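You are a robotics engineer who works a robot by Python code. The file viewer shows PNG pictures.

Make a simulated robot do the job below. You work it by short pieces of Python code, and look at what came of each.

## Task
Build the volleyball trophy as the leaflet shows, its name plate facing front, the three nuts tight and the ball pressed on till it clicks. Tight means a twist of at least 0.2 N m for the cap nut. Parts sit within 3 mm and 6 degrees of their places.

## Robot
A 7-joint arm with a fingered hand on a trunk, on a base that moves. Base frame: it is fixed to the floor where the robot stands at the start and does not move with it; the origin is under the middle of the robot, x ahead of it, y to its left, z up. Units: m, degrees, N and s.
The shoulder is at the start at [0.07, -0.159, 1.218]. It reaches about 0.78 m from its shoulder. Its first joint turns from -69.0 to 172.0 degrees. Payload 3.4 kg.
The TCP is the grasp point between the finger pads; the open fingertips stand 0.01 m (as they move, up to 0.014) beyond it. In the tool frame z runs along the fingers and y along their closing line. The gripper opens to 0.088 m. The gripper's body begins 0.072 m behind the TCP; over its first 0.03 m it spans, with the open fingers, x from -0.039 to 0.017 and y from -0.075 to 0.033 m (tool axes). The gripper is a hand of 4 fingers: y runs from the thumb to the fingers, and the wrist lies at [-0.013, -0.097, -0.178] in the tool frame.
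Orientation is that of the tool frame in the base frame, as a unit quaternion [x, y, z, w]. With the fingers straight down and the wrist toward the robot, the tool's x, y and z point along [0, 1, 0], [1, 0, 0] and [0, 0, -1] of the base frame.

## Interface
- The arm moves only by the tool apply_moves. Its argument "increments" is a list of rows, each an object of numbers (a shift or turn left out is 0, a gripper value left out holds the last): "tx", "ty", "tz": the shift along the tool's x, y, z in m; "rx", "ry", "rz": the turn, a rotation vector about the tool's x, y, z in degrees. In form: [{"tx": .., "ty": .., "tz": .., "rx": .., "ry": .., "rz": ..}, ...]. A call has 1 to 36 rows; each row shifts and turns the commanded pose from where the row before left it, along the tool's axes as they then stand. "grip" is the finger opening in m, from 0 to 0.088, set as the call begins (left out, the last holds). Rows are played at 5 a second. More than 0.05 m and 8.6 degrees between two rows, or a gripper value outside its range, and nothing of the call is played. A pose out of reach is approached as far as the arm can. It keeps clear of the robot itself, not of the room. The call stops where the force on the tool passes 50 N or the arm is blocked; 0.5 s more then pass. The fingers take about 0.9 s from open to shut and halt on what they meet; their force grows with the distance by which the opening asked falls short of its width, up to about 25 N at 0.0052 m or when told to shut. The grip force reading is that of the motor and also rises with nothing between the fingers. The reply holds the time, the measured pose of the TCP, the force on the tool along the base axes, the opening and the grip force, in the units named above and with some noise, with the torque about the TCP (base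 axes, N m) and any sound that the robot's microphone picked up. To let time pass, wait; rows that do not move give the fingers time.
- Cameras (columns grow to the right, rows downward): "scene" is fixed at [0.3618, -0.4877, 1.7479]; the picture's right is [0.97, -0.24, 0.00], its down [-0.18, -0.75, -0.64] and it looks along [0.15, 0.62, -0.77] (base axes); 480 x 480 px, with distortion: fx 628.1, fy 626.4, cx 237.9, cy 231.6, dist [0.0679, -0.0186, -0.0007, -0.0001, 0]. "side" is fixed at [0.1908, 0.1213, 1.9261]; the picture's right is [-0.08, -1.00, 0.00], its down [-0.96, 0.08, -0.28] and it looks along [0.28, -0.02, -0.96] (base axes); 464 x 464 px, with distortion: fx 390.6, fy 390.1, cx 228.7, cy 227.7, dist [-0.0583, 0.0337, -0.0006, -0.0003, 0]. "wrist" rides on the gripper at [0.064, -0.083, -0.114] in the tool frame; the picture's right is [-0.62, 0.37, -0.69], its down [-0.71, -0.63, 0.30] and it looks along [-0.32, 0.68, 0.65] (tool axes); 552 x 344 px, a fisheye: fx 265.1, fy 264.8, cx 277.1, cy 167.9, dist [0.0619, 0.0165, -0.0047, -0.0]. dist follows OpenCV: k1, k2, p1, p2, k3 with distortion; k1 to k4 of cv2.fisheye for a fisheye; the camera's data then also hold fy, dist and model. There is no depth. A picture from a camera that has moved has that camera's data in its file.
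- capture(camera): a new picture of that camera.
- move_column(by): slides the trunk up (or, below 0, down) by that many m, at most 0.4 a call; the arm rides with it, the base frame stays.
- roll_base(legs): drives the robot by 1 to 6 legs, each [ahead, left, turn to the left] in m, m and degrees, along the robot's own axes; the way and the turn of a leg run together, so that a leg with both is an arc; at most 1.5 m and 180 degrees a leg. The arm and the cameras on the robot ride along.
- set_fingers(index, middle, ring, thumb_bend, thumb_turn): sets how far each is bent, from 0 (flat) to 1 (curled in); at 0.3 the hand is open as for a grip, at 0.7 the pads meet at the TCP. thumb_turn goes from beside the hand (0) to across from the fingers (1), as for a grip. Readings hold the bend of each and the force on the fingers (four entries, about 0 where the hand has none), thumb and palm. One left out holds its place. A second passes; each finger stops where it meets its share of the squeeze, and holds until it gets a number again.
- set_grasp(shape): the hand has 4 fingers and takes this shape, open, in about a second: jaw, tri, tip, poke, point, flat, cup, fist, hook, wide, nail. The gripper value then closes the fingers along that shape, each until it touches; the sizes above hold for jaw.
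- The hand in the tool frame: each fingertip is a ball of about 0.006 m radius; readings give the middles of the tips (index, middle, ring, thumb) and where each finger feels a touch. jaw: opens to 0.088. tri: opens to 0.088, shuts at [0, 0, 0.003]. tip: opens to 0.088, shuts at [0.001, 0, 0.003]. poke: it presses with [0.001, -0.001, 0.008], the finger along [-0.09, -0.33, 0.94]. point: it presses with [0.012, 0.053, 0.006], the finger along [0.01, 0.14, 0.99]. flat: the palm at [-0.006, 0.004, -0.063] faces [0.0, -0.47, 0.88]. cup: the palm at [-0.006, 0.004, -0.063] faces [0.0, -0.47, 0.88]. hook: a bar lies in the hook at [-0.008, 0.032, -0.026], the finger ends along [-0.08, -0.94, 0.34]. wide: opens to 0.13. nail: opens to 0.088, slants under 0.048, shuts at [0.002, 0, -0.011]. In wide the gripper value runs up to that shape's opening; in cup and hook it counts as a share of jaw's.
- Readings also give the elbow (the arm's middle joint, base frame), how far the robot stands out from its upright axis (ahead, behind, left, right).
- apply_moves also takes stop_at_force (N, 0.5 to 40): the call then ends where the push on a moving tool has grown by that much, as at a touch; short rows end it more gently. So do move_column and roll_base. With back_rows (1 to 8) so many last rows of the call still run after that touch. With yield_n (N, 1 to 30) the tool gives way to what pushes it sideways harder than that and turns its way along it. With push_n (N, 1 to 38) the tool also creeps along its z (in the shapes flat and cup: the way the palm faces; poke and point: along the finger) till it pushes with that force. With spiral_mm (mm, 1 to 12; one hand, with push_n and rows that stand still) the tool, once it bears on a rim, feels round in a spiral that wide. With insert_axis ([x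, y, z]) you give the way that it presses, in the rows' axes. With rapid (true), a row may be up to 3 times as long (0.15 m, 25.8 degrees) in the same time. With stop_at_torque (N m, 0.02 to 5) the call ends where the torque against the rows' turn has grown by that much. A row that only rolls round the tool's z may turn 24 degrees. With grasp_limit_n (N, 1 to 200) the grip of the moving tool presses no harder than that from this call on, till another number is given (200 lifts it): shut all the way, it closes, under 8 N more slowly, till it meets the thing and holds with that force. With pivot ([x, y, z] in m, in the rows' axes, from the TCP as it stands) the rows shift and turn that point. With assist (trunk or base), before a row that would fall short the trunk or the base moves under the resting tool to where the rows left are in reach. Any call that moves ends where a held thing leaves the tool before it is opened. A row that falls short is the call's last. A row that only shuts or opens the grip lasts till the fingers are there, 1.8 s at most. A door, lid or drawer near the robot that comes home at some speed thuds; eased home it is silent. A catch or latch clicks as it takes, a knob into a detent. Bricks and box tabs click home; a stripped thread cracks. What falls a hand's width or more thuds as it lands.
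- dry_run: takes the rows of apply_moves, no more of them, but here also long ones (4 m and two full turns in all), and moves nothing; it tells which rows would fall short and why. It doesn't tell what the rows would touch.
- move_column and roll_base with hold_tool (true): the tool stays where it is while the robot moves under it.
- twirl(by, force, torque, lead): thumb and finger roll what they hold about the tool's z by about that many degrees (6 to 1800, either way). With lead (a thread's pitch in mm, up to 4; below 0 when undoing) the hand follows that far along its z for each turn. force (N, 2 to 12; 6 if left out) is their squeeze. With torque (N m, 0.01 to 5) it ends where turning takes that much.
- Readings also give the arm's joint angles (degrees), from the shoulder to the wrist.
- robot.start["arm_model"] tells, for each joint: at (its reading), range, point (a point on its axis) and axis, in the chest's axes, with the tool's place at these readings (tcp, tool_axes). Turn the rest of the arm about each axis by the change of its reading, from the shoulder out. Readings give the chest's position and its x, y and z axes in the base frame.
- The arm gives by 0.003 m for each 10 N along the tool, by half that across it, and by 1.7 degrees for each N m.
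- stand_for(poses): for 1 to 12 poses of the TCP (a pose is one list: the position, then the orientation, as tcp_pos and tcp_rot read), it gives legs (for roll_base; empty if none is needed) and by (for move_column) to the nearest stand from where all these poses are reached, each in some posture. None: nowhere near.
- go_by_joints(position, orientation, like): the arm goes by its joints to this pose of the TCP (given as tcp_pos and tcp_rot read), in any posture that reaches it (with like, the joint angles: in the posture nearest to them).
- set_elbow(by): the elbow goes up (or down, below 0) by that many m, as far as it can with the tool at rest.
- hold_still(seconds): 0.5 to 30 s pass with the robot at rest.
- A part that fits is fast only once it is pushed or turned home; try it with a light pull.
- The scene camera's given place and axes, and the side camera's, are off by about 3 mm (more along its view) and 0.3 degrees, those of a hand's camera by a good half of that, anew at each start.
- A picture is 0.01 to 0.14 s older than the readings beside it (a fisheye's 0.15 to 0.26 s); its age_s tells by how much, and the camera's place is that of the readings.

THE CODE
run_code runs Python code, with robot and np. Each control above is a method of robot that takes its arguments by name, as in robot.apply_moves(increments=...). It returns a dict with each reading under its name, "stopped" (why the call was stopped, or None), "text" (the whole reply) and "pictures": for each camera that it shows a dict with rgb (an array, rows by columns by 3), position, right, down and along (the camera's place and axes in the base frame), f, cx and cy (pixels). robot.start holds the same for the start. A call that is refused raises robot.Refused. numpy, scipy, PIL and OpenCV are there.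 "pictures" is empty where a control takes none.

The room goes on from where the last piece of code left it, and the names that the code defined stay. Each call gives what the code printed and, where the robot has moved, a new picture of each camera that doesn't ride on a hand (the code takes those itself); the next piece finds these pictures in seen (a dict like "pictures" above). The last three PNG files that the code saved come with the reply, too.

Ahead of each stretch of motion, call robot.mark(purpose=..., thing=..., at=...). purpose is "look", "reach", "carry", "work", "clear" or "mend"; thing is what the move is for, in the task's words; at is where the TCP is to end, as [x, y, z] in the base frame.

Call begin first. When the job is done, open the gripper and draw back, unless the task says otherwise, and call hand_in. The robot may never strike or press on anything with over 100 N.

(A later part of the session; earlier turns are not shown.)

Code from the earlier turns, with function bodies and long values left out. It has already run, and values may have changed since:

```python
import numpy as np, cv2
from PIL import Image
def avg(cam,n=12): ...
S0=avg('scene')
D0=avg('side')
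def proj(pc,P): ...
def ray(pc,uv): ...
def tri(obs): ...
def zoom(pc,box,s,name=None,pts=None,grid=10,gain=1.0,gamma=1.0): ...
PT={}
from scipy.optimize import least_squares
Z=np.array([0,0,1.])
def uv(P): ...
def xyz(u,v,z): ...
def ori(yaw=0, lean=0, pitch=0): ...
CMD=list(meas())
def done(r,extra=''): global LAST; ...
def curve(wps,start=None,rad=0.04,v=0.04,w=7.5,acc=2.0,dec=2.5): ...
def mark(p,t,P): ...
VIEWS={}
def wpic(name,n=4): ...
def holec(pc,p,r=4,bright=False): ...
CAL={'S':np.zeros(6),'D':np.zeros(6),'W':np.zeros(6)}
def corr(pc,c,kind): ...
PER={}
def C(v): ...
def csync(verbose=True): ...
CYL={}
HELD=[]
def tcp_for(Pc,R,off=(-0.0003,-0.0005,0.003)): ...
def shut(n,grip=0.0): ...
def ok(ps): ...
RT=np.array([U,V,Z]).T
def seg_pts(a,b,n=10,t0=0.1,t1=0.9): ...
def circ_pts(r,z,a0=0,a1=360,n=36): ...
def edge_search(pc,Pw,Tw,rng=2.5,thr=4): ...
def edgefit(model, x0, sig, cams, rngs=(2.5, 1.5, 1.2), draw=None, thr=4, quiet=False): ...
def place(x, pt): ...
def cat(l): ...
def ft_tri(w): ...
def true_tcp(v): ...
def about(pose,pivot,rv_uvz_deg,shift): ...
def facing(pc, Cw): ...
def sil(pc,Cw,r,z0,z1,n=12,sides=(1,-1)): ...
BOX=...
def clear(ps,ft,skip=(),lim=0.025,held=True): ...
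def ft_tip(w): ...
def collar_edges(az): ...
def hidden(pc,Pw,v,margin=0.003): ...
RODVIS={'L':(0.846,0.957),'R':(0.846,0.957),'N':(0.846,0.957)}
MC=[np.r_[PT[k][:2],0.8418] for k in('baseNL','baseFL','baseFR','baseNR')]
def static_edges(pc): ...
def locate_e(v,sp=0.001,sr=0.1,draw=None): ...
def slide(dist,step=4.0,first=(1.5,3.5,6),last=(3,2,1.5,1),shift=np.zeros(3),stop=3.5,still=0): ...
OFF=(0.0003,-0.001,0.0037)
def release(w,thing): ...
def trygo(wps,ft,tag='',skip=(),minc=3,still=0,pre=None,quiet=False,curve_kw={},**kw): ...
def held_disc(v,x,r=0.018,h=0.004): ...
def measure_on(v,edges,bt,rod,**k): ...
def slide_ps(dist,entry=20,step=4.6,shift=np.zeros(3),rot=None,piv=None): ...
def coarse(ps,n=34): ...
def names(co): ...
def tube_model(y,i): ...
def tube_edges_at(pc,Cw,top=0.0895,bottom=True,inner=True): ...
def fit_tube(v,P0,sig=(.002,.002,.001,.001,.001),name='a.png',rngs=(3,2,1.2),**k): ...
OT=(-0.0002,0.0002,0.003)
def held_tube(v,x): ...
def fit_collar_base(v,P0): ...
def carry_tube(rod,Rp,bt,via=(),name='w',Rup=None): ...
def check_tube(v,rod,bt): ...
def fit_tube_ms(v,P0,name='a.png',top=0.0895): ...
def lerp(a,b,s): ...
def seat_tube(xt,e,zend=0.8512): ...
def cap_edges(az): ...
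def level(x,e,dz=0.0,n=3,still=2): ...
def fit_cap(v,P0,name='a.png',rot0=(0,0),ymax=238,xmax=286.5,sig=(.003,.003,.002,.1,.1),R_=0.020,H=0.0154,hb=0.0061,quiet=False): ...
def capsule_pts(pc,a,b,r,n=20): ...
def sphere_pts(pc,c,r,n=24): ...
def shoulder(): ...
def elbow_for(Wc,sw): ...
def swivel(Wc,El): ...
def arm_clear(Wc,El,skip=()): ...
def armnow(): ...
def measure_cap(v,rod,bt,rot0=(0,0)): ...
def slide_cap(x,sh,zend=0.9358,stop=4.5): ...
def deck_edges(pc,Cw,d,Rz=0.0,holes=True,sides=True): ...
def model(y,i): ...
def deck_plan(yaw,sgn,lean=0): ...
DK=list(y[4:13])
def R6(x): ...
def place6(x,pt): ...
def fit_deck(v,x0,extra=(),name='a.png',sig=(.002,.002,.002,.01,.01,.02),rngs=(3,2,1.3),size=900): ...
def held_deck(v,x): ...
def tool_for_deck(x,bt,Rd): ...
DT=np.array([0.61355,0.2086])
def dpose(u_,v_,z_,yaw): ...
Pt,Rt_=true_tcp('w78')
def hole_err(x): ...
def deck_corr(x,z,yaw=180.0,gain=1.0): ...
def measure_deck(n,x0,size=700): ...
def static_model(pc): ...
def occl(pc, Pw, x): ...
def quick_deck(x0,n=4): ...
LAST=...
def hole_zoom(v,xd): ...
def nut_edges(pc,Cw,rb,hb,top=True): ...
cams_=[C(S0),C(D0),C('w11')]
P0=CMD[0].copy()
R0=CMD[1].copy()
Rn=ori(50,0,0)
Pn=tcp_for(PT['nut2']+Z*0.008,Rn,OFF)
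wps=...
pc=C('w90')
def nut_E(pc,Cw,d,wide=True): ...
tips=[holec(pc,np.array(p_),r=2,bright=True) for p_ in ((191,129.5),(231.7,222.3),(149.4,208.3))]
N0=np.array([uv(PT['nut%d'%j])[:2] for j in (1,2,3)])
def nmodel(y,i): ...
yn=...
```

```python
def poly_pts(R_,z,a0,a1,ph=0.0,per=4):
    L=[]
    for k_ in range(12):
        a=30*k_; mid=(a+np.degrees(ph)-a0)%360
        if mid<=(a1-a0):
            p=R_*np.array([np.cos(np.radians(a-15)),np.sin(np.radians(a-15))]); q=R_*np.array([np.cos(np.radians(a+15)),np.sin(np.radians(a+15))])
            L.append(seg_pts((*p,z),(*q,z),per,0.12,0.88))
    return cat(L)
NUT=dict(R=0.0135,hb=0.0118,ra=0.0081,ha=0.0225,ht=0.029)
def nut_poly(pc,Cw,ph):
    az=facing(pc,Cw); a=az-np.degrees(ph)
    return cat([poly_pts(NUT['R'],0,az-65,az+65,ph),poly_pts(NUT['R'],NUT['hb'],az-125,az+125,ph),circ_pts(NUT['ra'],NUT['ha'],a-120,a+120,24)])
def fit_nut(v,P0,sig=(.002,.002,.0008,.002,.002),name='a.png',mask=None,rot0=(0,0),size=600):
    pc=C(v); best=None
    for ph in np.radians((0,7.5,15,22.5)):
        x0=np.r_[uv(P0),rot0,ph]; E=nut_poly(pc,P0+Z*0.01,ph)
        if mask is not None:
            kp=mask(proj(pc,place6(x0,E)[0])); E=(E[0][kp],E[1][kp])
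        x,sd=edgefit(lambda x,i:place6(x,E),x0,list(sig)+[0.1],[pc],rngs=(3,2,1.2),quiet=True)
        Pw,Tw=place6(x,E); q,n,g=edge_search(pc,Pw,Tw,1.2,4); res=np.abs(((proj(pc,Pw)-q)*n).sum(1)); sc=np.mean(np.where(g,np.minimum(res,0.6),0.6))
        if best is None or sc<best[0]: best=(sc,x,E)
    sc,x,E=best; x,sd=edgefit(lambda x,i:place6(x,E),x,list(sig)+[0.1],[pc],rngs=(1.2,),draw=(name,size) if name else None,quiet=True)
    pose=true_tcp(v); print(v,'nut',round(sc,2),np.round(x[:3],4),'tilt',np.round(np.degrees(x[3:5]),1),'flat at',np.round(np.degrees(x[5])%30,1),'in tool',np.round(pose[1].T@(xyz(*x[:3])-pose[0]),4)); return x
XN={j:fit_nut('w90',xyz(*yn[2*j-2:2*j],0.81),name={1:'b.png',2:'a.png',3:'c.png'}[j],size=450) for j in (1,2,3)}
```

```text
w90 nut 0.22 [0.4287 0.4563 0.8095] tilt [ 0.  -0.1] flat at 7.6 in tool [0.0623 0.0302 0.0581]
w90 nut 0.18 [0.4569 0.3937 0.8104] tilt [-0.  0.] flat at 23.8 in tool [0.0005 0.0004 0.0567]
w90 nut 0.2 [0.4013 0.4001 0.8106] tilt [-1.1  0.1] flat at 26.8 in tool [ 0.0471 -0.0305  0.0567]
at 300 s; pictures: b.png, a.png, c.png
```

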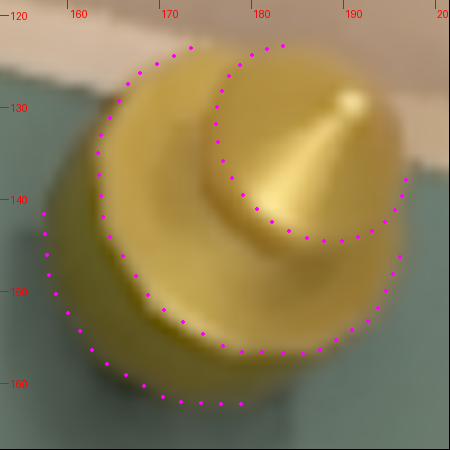

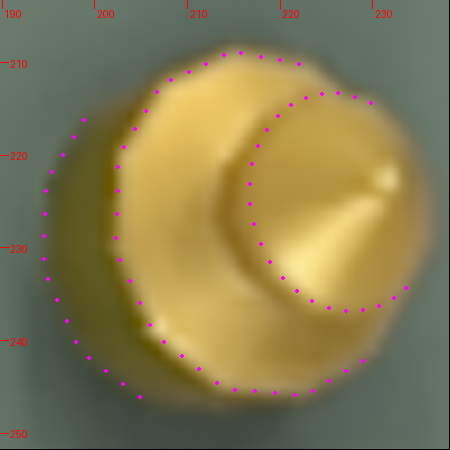

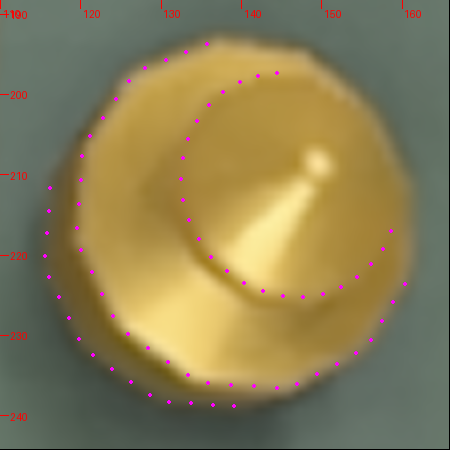

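```python
def nut_grasp_pose(v,x,yaw):
    dtc=true_tcp(v)[0]-VIEWS[v]['cmd'][0]; R=ori(yaw,0,0)
    return xyz(*x[:3])-dtc*np.array([0.7,0.7,0.7])-R@np.array([0.0005,-0.0006,0.0106]),R
Pn,Rn=nut_grasp_pose('w90',XN[2],53.8)
r=trygo([(Pn,Rn)],ft_tip(0.038),'down',still=2,skip=('nut2',),curve_kw=dict(v=0.014),grip=0.038)
wpic('w91'); x=fit_nut('w91',xyz(*XN[2][:3]),mask=lambda p:(p[:,1]<236),name='b.png')
```

```text
down 6 (True, 'every row is in reach') {'nut3': (22.3, 'thumb')}
down t 301.8 uvz [0.4576 0.3942 0.8213] err mm [0.1 0.4 0.6] deg [-0.16  0.2  -0.03] F [ 0.9 -0.1 -0.5] T [0.0, 0.02, -0.03] w 0.0378 ff 0.1 [0.1, 0.0, 0.0, 0.0, 0.0, 0.0] q [108.6, -5.1, 40.2, 112.8, 22.4, 32.1, -66.0] stop None ['mean force: [0.08, -0.28, 0.88]', "joints allow a turn about the tool's z of: [320.0, -200.0]"]
w91 nut 0.22 [0.4556 0.3942 0.8099] tilt [0. 0.] flat at 24.0 in tool [ 0.0004 -0.0009  0.0105]
at 302 s; pictures: scene, side, b.png
```

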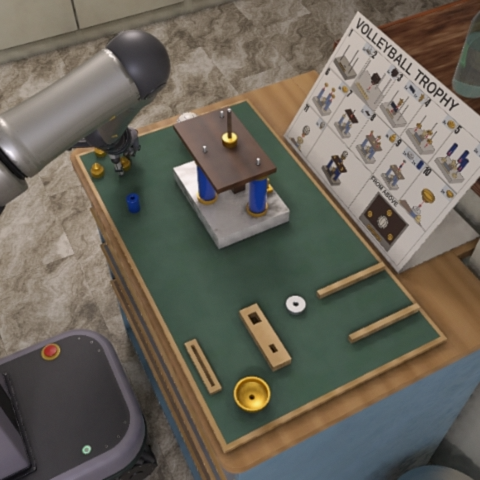

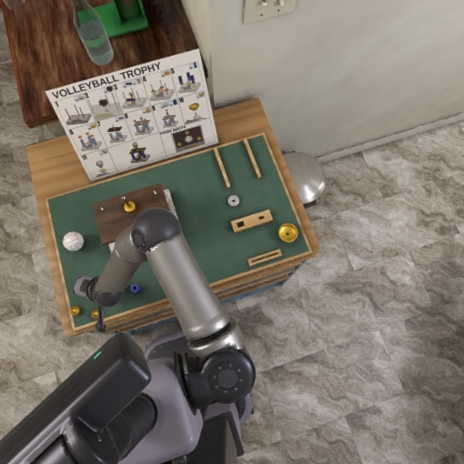

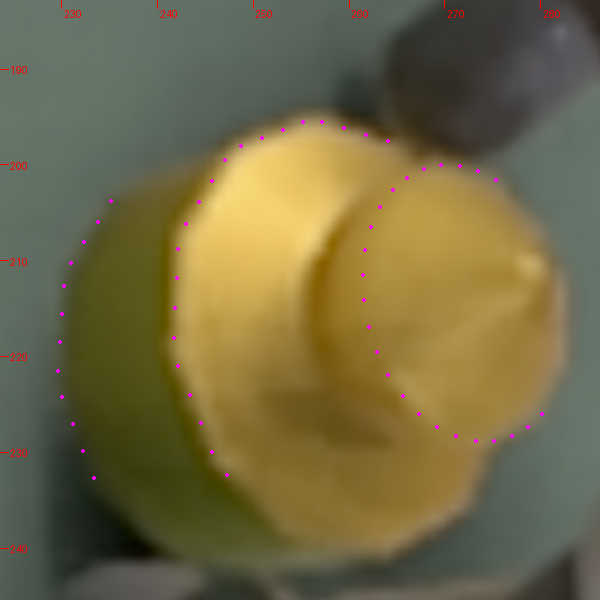

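```python
r=shut(6)
wpic('w92'); nmask=lambda p:(p[:,1]<230)
x=fit_nut('w92',xyz(*x[:3]),mask=nmask,name='b.png',sig=(.002,.002,.001,.03,.03))
def held_nut(v,x):
    Pt,Rt_=true_tcp(v); bt=Rt_.T@(xyz(*x[:3])-Pt)
    HELD[:]=[(bt+Rt_.T@np.array([0.011*np.cos(t_),0.011*np.sin(t_),0.003]),0.003) for t_ in np.linspace(0,6.28,12)]+[(bt+Rt_.T@np.array([0,0,0.003]),0.003)]; return bt
bt=held_nut('w92',x); CYL.pop('nut2'); Pg=CMD[0].copy(); Rg=CMD[1].copy()
for yaw in (54,75,90):
    Rp=ori(yaw,0,0); Pr=xyz(0.6334,0.2804,0.979)-Rp@bt
    wps=[(Pg+Z*0.06,Rg),(xyz(0.55,0.35,1.0),ori((54+yaw)/2,0,0)),(Pr+Z*0.02,Rp),(Pr,Rp)]
    ps=curve(wps,rad=0.03); turn=[(Pr-Z*0.008,ori(yaw-a,0,0)) for a in range(0,181,15)]
    print(yaw,len(ps),ok(ps+turn),clear(ps,ft_tip(0.025)),clear(turn,ft_tip(0.025),held=False))
```

```text
shut t 303.4 uvz [0.4575 0.3943 0.8213] err mm [0.1 0.5 0.6] deg [-0.16  0.2  -0.03] F [ 0.3  0.1 -0.1] T [-0.03, 0.02, 0.01] w 0.0243 ff 2.8 [2.2, 0.0, 0.0, 0.0, 2.6, 0.1] q [108.6, -5.1, 40.2, 112.8, 22.4, 32.1, -66.0] stop None ['mean force: [0.07, 0.21, -0.07]', 'touch: [[0.0016, 0.0135, 0.0033], -, -, [0.0007, -0.0126, 0.0017]]', "joints allow a turn about the tool's z of: [320.0, -200.0]"]
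[[0.0001, 0.0179, 0.0025], [-0.0076, -0.0028, -0.0457], [-0.0211, -0.0067, -0.0506], [0.0003, -0.0184, 0.0019]]
w92 nut 0.26 [0.4558 0.3976 0.8084] tilt [1.5 1.4] flat at 28.5 in tool [0.0022 0.0019 0.0121]
54 11 (True, 'every row is in reach') {'rodL': (4.0, 'held'), 'deck2': (15.5, 'held'), 'nut3': (24.8, 'thumb')} {'rodL': (7.8, 'thumb'), 'deck2': (9.6, 'f0'), 'capL': (20.6, 'f0'), 'stud': (22.3, 'f0')}
75 11 (False, "would fall short: row 16 (row 16: the arm would meet the robot's body; short by 0.0 m and 4.0 degrees; another posture of the arm reaches the last pos") {'rodL': (4.0, 'held'), 'deck2': (15.5, 'held'), 'nut3': (24.8, 'thumb')} {'rodL': (7.8, 'thumb'), 'deck2': (9.6, 'f0'), 'capL': (20.6, 'f0'), 'stud': (24.5, 'f0')}
90 11 (False, "would fall short: row 17 (row 17: the arm would meet the robot's body; short by 0.0 m and 4.0 degrees; another posture of the arm reaches the last pos") {'rodL': (4.0, 'held'), 'deck2': (15.5, 'held'), 'nut3': (24.8, 'thumb')} {'rodL': (7.8, 'thumb'), 'deck2': (9.6, 'f0'), 'capL': (20.6, 'f0')}
at 303 s; pictures: scene, side, b.png
```

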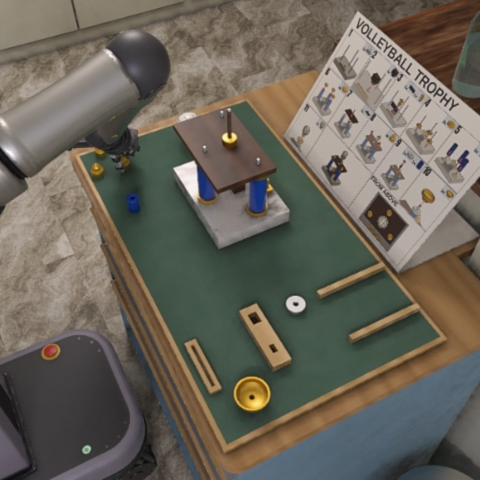

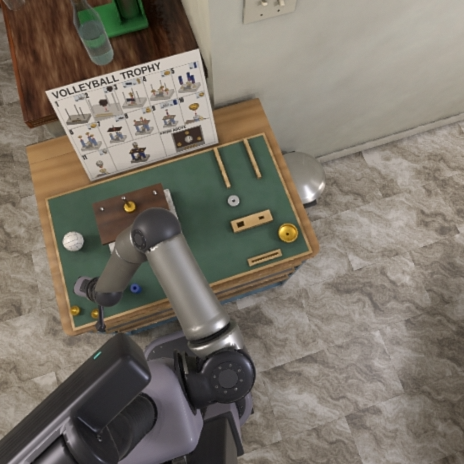

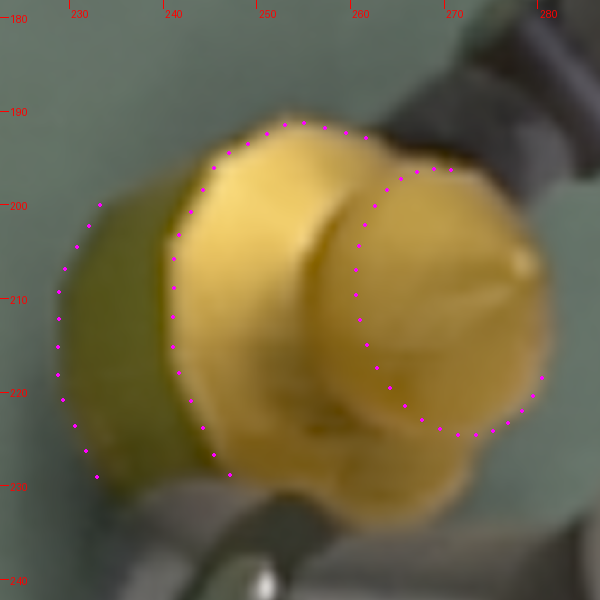

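```python
bt=np.array([0.0022,0.0007,0.0107])
Rp=ori(54,0,0); Pr=xyz(0.6334,0.2804,0.979)-Rp@bt
mark('carry','cap nut',Pr-Z*0.008)
wps=[(Pg+Z*0.06,Rg),(xyz(0.55,0.35,1.0),Rp),(Pr+Z*0.02,Rp),(Pr,Rp)]
r=trygo(wps,ft_tip(0.025),'carry nut',still=3,curve_kw=dict(rad=0.03),minc=2)
VIEWS['s93']=avg('scene',10); VIEWS['d93']=avg('side',10); wpic('w93',8)
zoom(C('w93'),(0,0,460,344),3,'b.png',gamma=0.75,grid=20)
Pt,Rt_=true_tcp('w93'); x=fit_nut('w93',Pt+Rt_@bt,mask=nmask,sig=(.002,.002,.001,.05,.05))
```

```text
carry nut 11 (True, 'every row is in reach') {'rodL': (2.6, 'held'), 'deck2': (14.1, 'held'), 'nut3': (24.8, 'thumb')}
carry nut t 306.6 uvz [0.6359 0.2771 0.991 ] err mm [ 1.1 -1.4  1.3] deg [-0.1   0.05 -0.23] F [ 0.2  0.7 -0.4] T [-0.01, 0.01, 0.0] w 0.0078 ff 0.1 [0.0, 0.0, 0.0, 0.0, 0.0, 0.0] q [136.7, 1.5, 19.3, 95.1, 33.8, -18.7, -73.7] stop stopped in row 14: the held thing left the tool; the commanded pose is now the measured one ['mean force: [0.38, -0.37, 0.01]', "joints allow a turn about the tool's z of: [30.0, -90.0]", 'stopped in row 14: the held thing left the tool; the commanded pose is now the measured one']
Traceback (most recent call last):
  File "code171", line 5, in <module>
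    r=trygo(wps,ft_tip(0.025),'carry nut',still=3,curve_kw=dict(rad=0.03),minc=2)
  File "code74", line 8, in trygo
    if r['stopped']: raise RuntimeError('stopped')
                     ^^^^^^^^^^^^^^^^^^^^^^^^^^^^^
RuntimeError: stopped
at 307 s; pictures: scene, side
```

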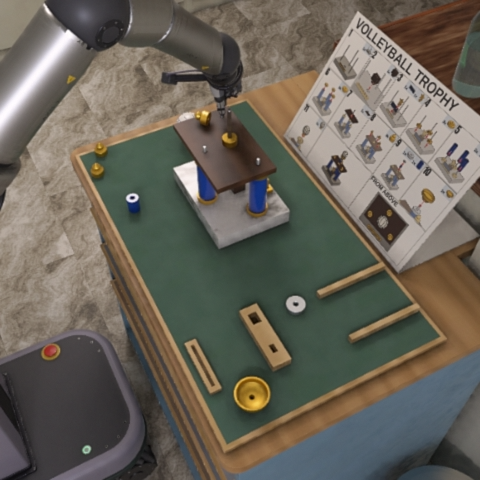

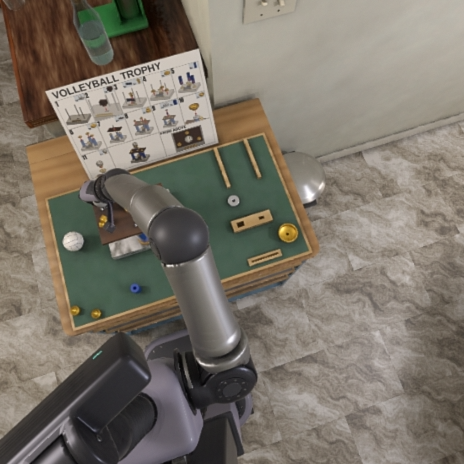

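```python
HELD.clear()
VIEWS['s93']=avg('scene',10); VIEWS['d93']=avg('side',10); wpic('w93',8)
zoom(C('w93'),(0,0,460,344),3,'b.png',gamma=0.75,grid=20)
ims=[zoom(C('s93'),(160,85,260,185),7.2,gamma=0.7),zoom(C('d93'),(70,180,150,260),9,gamma=0.7)]
im=Image.new('RGB',(1440,720)); im.paste(ims[0],(0,0)); im.paste(ims[1],(720,0)); im.save('a.png')
print(LAST['text'])
```

```text
time: 306.6
tcp_pos: [0.5536, 0.4179, 0.991]
tcp_rot: [0.197, 0.98, -0.001, 0.0]
contact_force: [0.0, 0.7, -0.4]
mean force: [0.38, -0.37, 0.01]
ft_torque: [-0.01, 0.01, 0.0]
gripper_width: 0.0078
finger_force: 0.1
shape: tip
bend: [0.64, 0.93, 0.95, 0.67, 1.0]
finger forces: [0.0, 0.0, 0.0, 0.0, 0.0, 0.0]
fingertips: [[0.0009, 0.0107, 0.0035], [-0.0085, -0.0035, -0.0399], [-0.0197, -0.0056, -0.0473], [0.0006, -0.0106, 0.0034]]
joint angles: [136.7, 1.5, 19.3, 95.1, 33.8, -18.7, -73.7]
elbow: [0.3482, 0.1829, 1.3566]
joints allow a turn about the tool's z of: [30.0, -90.0]
trunk travel left (down, up): [-0.792, 0.048]
robot x, y, heading: [0.0397, 0.2692, 13.5]
stands out: [0.582, 0.251, 0.257, 0.261]
chest position: [0.0405, 0.2674, 1.17]
chest axes: [[0.9719, 0.2354, -0.0008], [-0.2354, 0.9719, 0.0006], [0.0009, -0.0004, 1.0]]
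stopped in row 14: the held thing left the tool; the commanded pose is now the measured one
at 307 s; pictures: b.png, a.png
```

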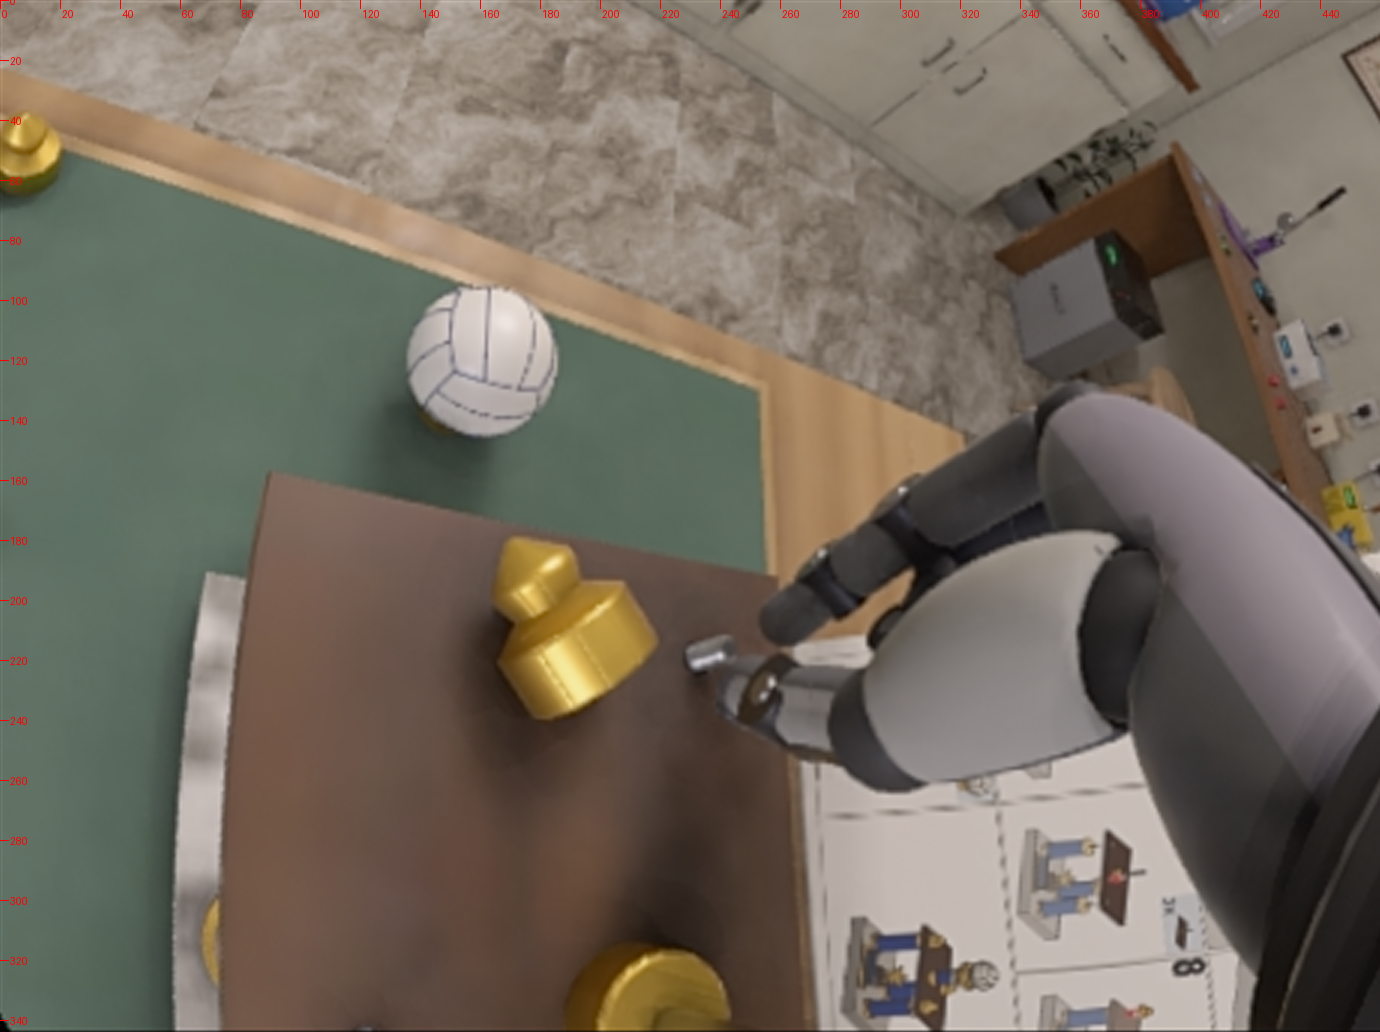

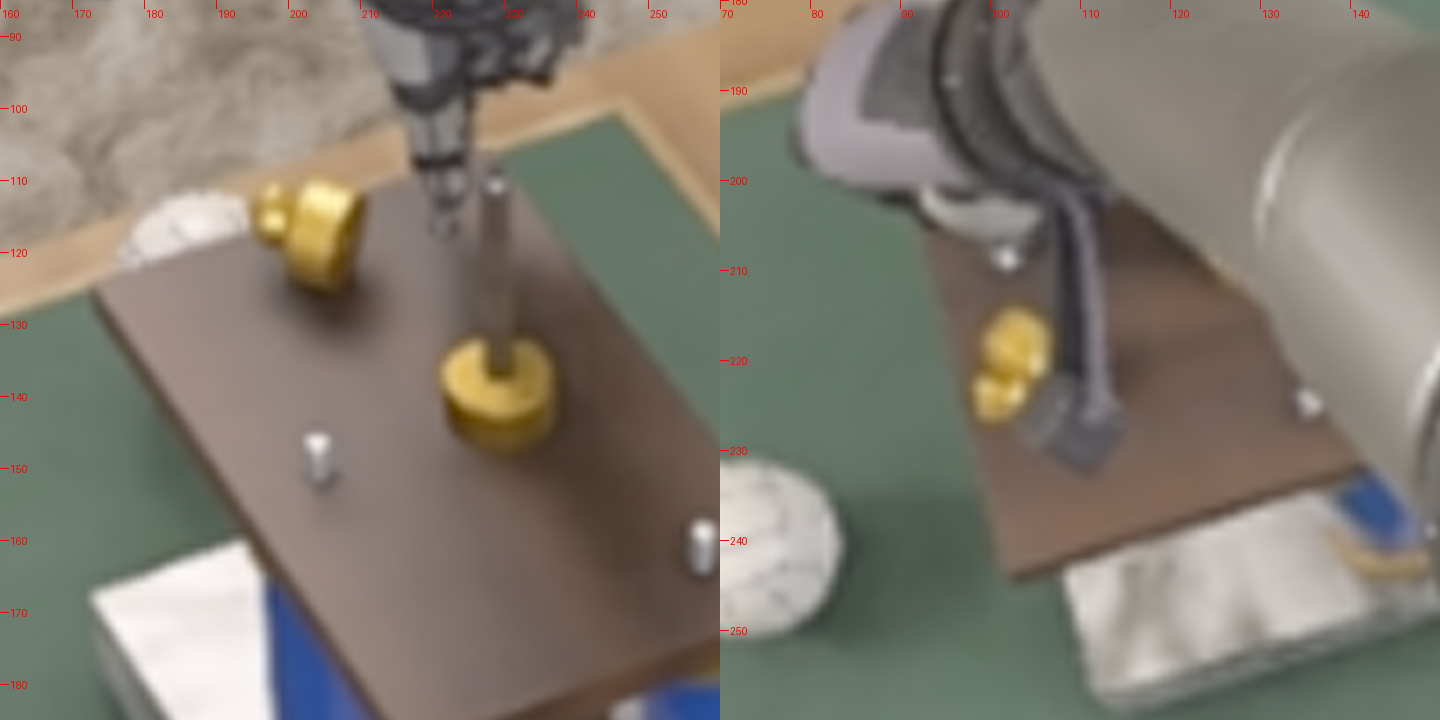

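```python
PROF=[(0.0132,0.0),(0.0132,0.0118),(0.0052,0.0165),(0.0072,0.0195),(0.0081,0.0225),(0.0062,0.0262),(0.002,0.0305)]
def rev_sil(pc,O,Rn_,prof,per=4):
    # silhouette points of a body of revolution (world points, tangents)
    cam=Rn_.T@(pc['position']-O); az=np.arctan2(cam[1],cam[0]); D=np.hypot(cam[0],cam[1]); P_=[];T_=[]
    for (r0,z0),(r1,z1) in prof:
        nr,nz=(z1-z0),-(r1-r0)
        for t_ in np.linspace(0.15,0.85,per):
            rr=r0+(r1-r0)*t_; zz=z0+(z1-z0)*t_; c=(nr*rr-nz*(cam[2]-zz))/(nr*D)
            if abs(c)<0.95:
                for s in (1,-1):
                    a=az+s*np.arccos(c); e=np.array([np.cos(a),np.sin(a),0]); P_.append(e*rr+[0,0,zz]); tt=e*(r1-r0)+[0,0,z1-z0]; T_.append(tt/np.linalg.norm(tt))
    return np.array(P_).reshape(-1,3),np.array(T_).reshape(-1,3)
def lying_R(psi,el=0.0):
    a=RT@np.array([np.cos(psi)*np.cos(el),np.sin(psi)*np.cos(el),np.sin(el)]); y_=np.cross(Z,a); y_/=np.linalg.norm(y_); return np.array([np.cross(y_,a),y_,a]).T
def lying_edges(pc,y):
    O=xyz(*y[:3]); Rn_=lying_R(y[3],y[4]); cam=Rn_.T@(pc['position']-O); az=np.degrees(np.arctan2(cam[1],cam[0]))
    L=[rev_sil(pc,O,Rn_,[(PROF[0],PROF[1])],6),rev_sil(pc,O,Rn_,[(PROF[3],PROF[4]),(PROF[4],PROF[5]),(PROF[5],PROF[6])],2),circ_pts(0.0132,0,az-80,az+80,20),circ_pts(0.0132,0.0118,az-80,az+80,20)]
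    return cat(L)
RODVIS.clear()
def locate_deck(v,draw=None):
    # camera pose from the seated deck's edges, the stud and the marble
    pc=VIEWS[v]; xD=np.r_[DT,DZ,0,0,np.radians(180.05)]; x=PER.get(v,np.zeros(6)); sP=np.r_[[0.001]*3,[np.radians(0.1)]*3]
    Pw,Tw=place6(xD,deck_edges(C(v),xyz(*xD[:3]),DK,Rz=180,holes=False,sides=False)); P2,T2=cat([seg_pts(MC[i],MC[(i+1)%4],24,0.03,0.97) for i in range(4)]); k2=~occl(C(v),P2,xD)
    Pw=np.vstack([Pw,P2[k2]]); Tw=np.vstack([Tw,T2[k2]])
    p=proj(C(v),Pw); kp=~hidden(C(v),Pw,v)&(p[:,0]>3)&(p[:,0]<548)&(p[:,1]>3)&(p[:,1]<340)&(((Pw-pc['position'])@pc['along'])>0.01); Pw=Pw[kp];Tw=Tw[kp]
    for rng in (3,1.8,1.2):
        q,n,g=edge_search(corr(pc,CAL['W']+x,0),Pw,Tw,rng,6)
        o=least_squares(lambda y:np.r_[((proj(corr(pc,CAL['W']+y,0),Pw)-q)*n).sum(1)[g]/0.45,y/sP],x,x_scale=0.001,loss='cauchy'); x=o.x
    PER[v]=x; print('locate_deck',v,g.sum(),'med',np.round(np.median(np.abs(o.fun[:g.sum()]))*0.45,2),np.round(x[:3]*1000,1),np.round(np.degrees(x[3:]),2),'tcp-cmd',np.round(uv(true_tcp(v)[0]-pc['cmd'][0])*1000,1))
    if draw: zoom(C(v),(0,0,460,344),3,draw,pts=Pw,gamma=0.75,grid=20)
DZ=0.9635
locate_deck('w93',draw='b.png')
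O0=tri([(C('s93'),np.array([207.5,118])),(C('w93'),np.array([201.,227]))]); T0_=tri([(C('s93'),np.array([194.5,113.5])),(C('w93'),np.array([171.,180]))])
print(O0,T0_)
```

```text
locate_deck w93 87 med 0.17 [ 1.4  0.9 -0.9] [0.59 0.07 0.42] tcp-cmd [-0.9 -0.1 -0.7]
(array([0.52088786, 0.40325502, 0.97968771]), [array([ 0.54, -0.49]), array([-2.55,  0.15])]) (array([0.49942376, 0.42286407, 0.97765693]), [array([ 0.14, -0.08]), array([-0.56, -0.08])])
at 307 s; pictures: b.png
```

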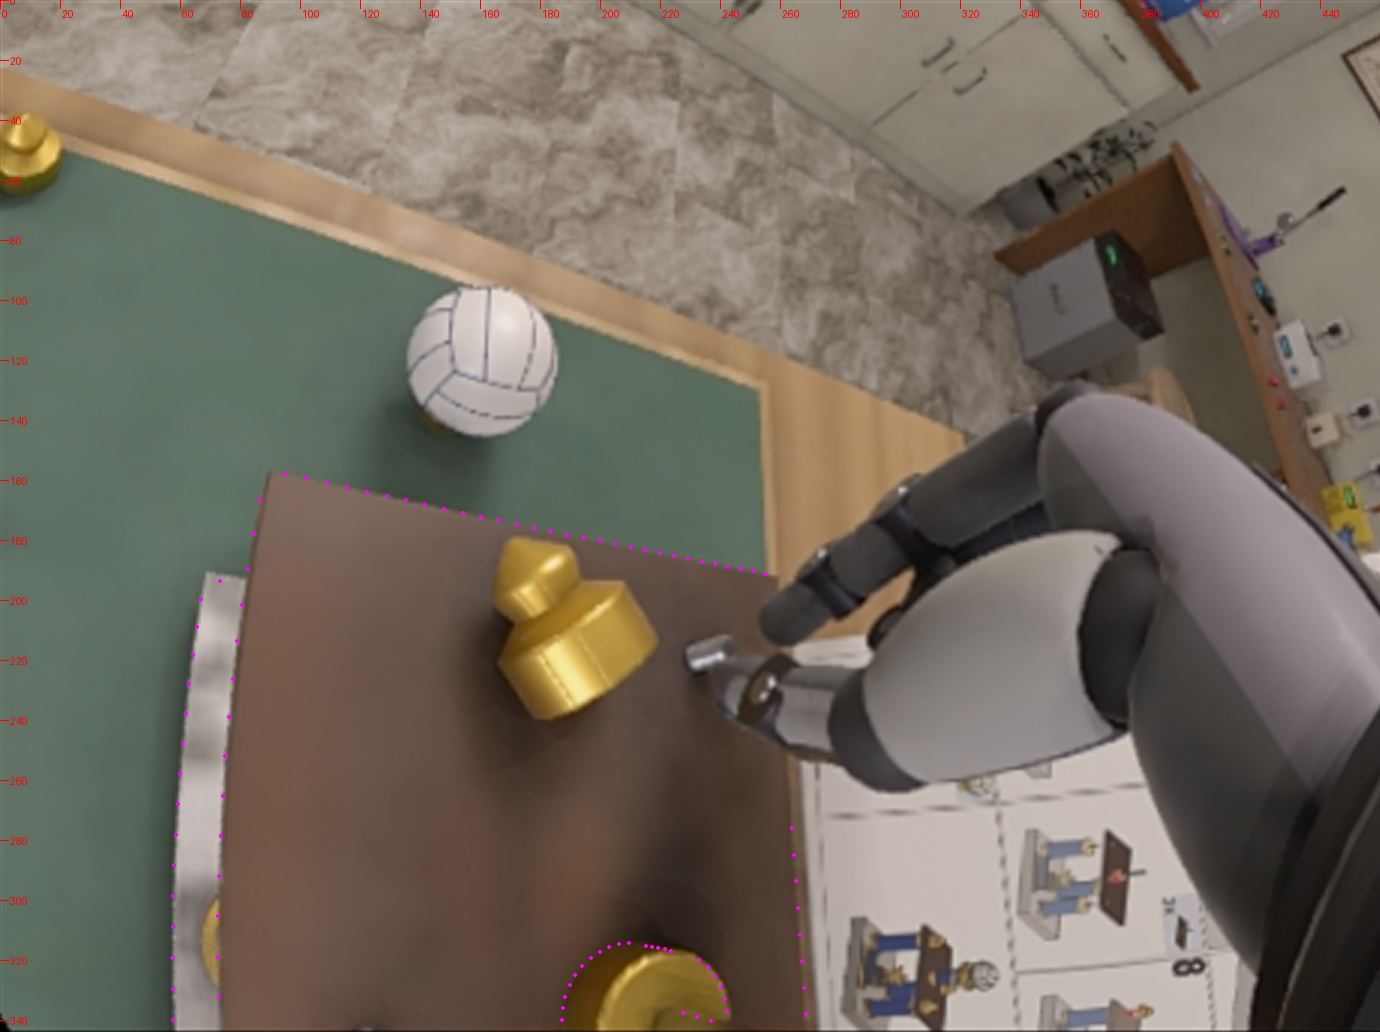

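```python
O_=uv(O0[0]); T_=uv(T0_[0]); print(O_,T_); psi=np.arctan2(T_[1]-O_[1],T_[0]-O_[0])
def fit_lying(vs,y0,name='a.png',sig=(.003,.003,.001,0.15,0.02),size=480):
    cams=[C(v_) for v_ in vs]; y0=np.array(y0); Es=[lying_edges(c_i,y0) for c_i in cams]
    def mdl(y,i):
        Rn_=lying_R(y[3],y[4]); return Es[i][0]@Rn_.T+xyz(*y[:3]),Es[i][1]@Rn_.T
    y,sd=edgefit(mdl,y0,sig,cams,rngs=(3,2,1.3,1.0),draw=(name,size)); print(vs,np.round(y[:3],4),np.round(np.degrees(y[3:]),1)); return y
y0=[O_[0],O_[1],DZ+0.013,psi,0]
yw=fit_lying(['w93'],y0,'b.png',size=700); ys=fit_lying(['s93','d93'],yw,'a.png',size=600)
```

```text
[0.6006337  0.27051419 0.97968771] [0.5843403  0.29459214 0.97765693]
edgefit n [54] med px 0.13 sd [ 0.21  0.14  0.38  8.38 10.31]
['w93'] [0.6009 0.2717 0.9791] [130.    3.7]
edgefit n [61, 46] med px 0.26 sd [ 0.29  0.4   0.42 18.16 20.59]
['s93', 'd93'] [0.6025 0.2717 0.9746] [128.7  -0.6]
at 307 s; pictures: b.png, a.png
```

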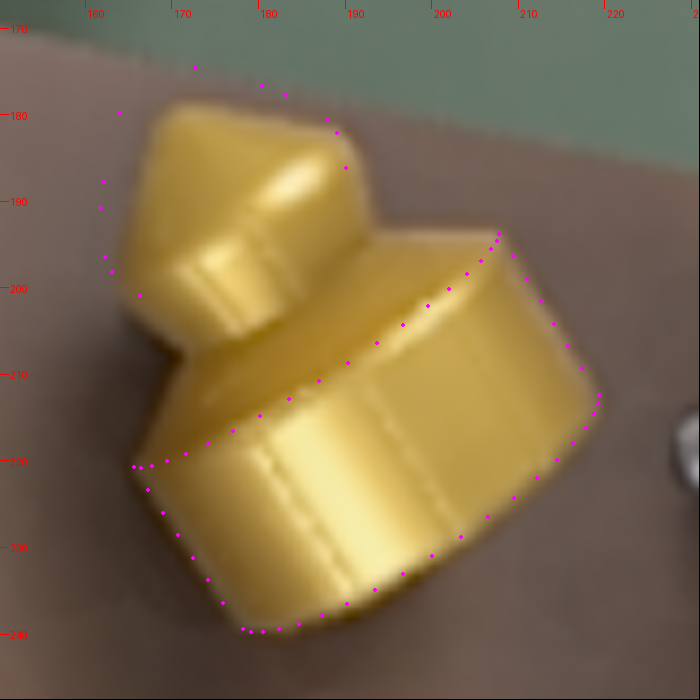

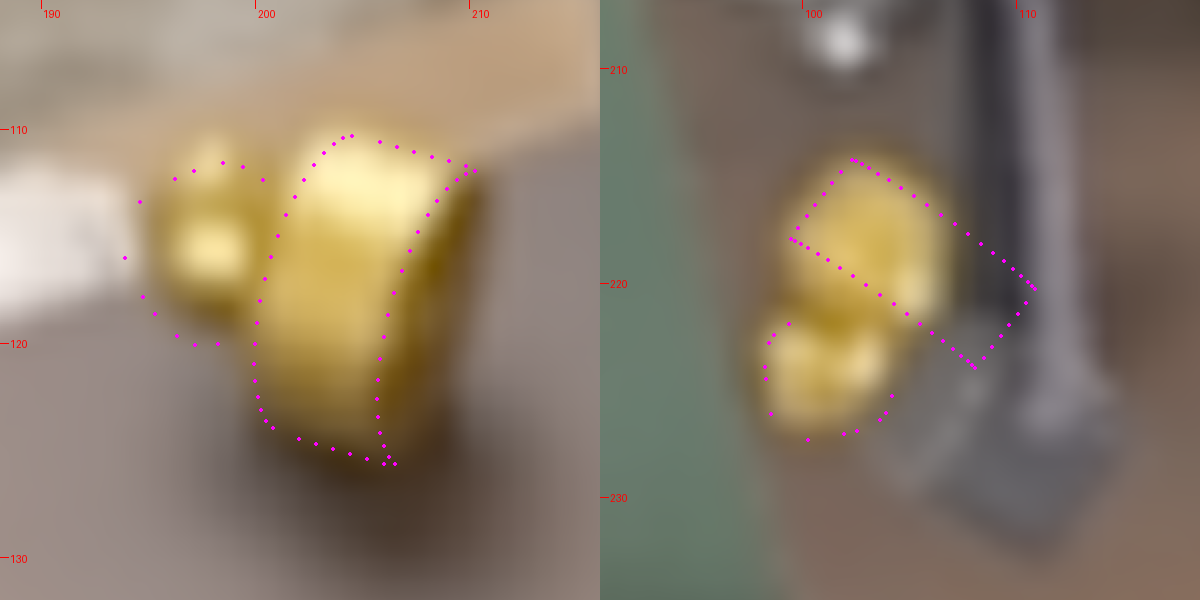

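```python
csync()
psi=np.radians(129.5); av=xyz(np.cos(psi),np.sin(psi),0); NB=xyz(0.6018,0.2717,DZ+0.013)
CYL['lying']=(NB+av*0.008,0.015,DZ,DZ+0.027)
Rs_=ori(39.5,70,0); Pc_=NB+av*0.0065+Z*0.0012; Ps_=tcp_for(Pc_,Rs_,OT); back=-Rs_[:,2]
P0=CMD[0].copy(); R0=CMD[1].copy()
w1=[(P0+Z*0.03+av*0.005,ori(52,8,0)),(Pc_+av*0.035+Z*0.05,ori(44,45,0)),(Ps_+back*0.045,Rs_)]
a=curve(w1,rad=0.02); print(len(a),ok(a),clear(a,ft_tip(0.008)))
print('open',clear(a[-1:],ft_tri(0.088)))
b=curve([(Ps_,Rs_)],start=a[-1],v=0.014); print(clear(b,ft_tri(0.042),skip=('lying',)))
Ru=ori(39.5,-20,0); btu=Rs_.T@(NB-Ps_); Pr=xyz(0.6334,0.2804,0.980)-Ru@btu
w3=[(Ps_+Z*0.025,Rs_),(xyz(0.615,0.28,1.02),ori(39.5,30,0)),(Pr+Z*0.018,ori(39.5,-17,0)),(Pr,Ru)]
c=curve(w3,start=b[-1],rad=0.02); print(len(c),clear(c,ft_tri(0.025),skip=('lying',)))
turn=[about((Pr-Z*0.008,Ru),xyz(0.6334,0.2804,0.97),[0,0,-q_],np.zeros(3)) for q_ in range(0,151,30)]
print(ok(coarse(a,10)+[b[-1]]+coarse(c,14)+turn)); print([clear([t_],ft_tri(0.025),skip=('lying','rodL','deck2','capL')) for t_ in turn])
```

```text
csync [-0.8  0.4 -1.1] [-0.11 -0.17  0.04] 0.0046 20
12 (True, 'every row is in reach') {'lying': (12.2, 'thumb'), 'rodL': (13.7, 'f0'), 'deck2': (22.9, 'thumb')}
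open {'deck2': (24.7, 'thumb')}
{'deck2': (1.1, 'f0'), 'rodL': (11.0, 'f1'), 'capL': (12.2, 'f0'), 'tubeL': (23.0, 'f0')}
15 {'deck2': (10.8, 'f0'), 'rodL': (13.1, 'f1'), 'capL': (22.1, 'f0'), 'stud': (24.8, 'thumb')}
(True, 'every row is in reach')
[{'stud': (19.9, 'ring')}, {'stud': (9.3, 'palm')}, {'stud': (6.3, 'palm'), 'boss': (25.0, 'f2')}, {'stud': (12.4, 'palm'), 'boss': (18.0, 'f2')}, {'stud': (20.1, 'f1'), 'boss': (23.6, 'f1')}, {}]
at 307 s; pictures: scene, side
```

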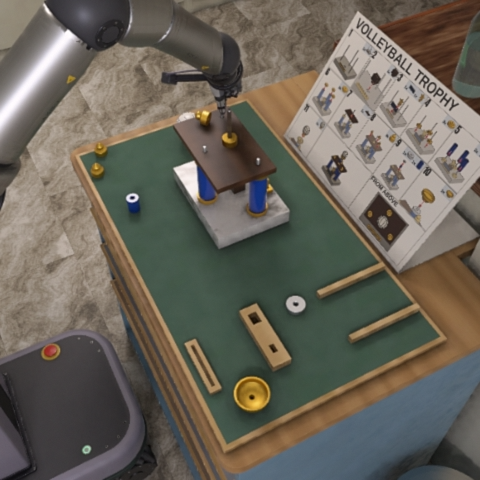

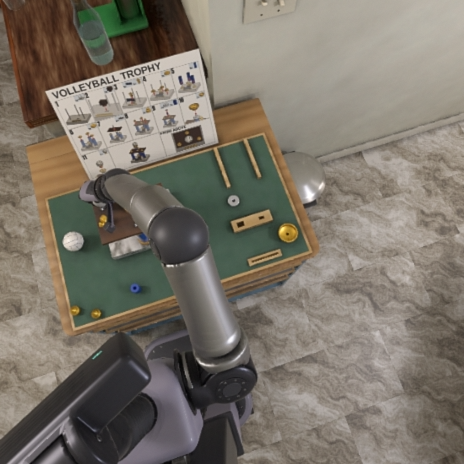

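```python
mark('mend','cap nut',Ps_)
r=trygo(w1,ft_tip(0.008),'to lying nut',curve_kw=dict(rad=0.02))
r=done(robot.set_grasp(shape='tri'),'tri')
VIEWS['s94']=avg('scene',10); VIEWS['d94']=avg('side',10); wpic('w94',8); locate_deck('w94',draw='b.png')
PROF=[(0.0133,0.0),(0.0133,0.0118),(0.0065,0.0165),(0.0068,0.0172),(0.008,0.0212),(0.005,0.025),(0.0015,0.029)]
y0=[0.6018,0.2717,DZ+0.013,psi,0]
ys=fit_lying(['s94','d94'],y0,'c.png',size=400); yw=fit_lying(['w94'],y0,'a.png',size=700)
```

```text
to lying nut 12 (True, 'every row is in reach') {'lying': (12.2, 'thumb'), 'rodL': (13.7, 'f0'), 'deck2': (22.9, 'thumb')}
to lying nut t 311.6 uvz [0.5695 0.3106 0.9937] err mm [ 0.7 -0.8 -0.2] deg [-0.07  0.05 -0.06] F [-0.4  0.3 -0.8] T [-0.02, -0.01, -0.01] w 0.0 ff 6.0 [0.0, 0.1, 0.1, 0.1, 0.1, 0.0] q [120.7, -14.7, 50.0, 110.6, -128.7, -92.3, 67.9] stop None ["joints allow a turn about the tool's z of: [30.0, -120.0]"]
tri t 312.5 uvz [0.5693 0.3106 0.9935] err mm [ 0.6 -0.9 -0.4] deg [-0.23  0.04  0.14] F [-0.7  0.6 -0.4] T [0.0, 0.03, 0.0] w 0.0775 ff 0.0 [0.1, 0.0, 0.0, 0.1, 0.1, 0.0] q [120.6, -14.6, 50.0, 110.6, -128.7, -92.3, 67.9] stop None []
locate_deck w94 190 med 0.2 [0.  1.1 0. ] [-0.09  0.11  0.01] tcp-cmd [-0.9 -0.5 -1.3]
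edgefit n [61, 63] med px 0.25 sd [ 0.22  0.36  0.4  16.63 18.45]
['s94', 'd94'] [0.6024 0.2725 0.9744] [129.1   2.3]
edgefit n [50] med px 0.19 sd [ 1.3   0.8   0.11 14.49 10.61]
['w94'] [0.6054 0.2701 0.9767] [127.8   0.4]
at 313 s; pictures: scene, side, b.png, c.png, a.png
```

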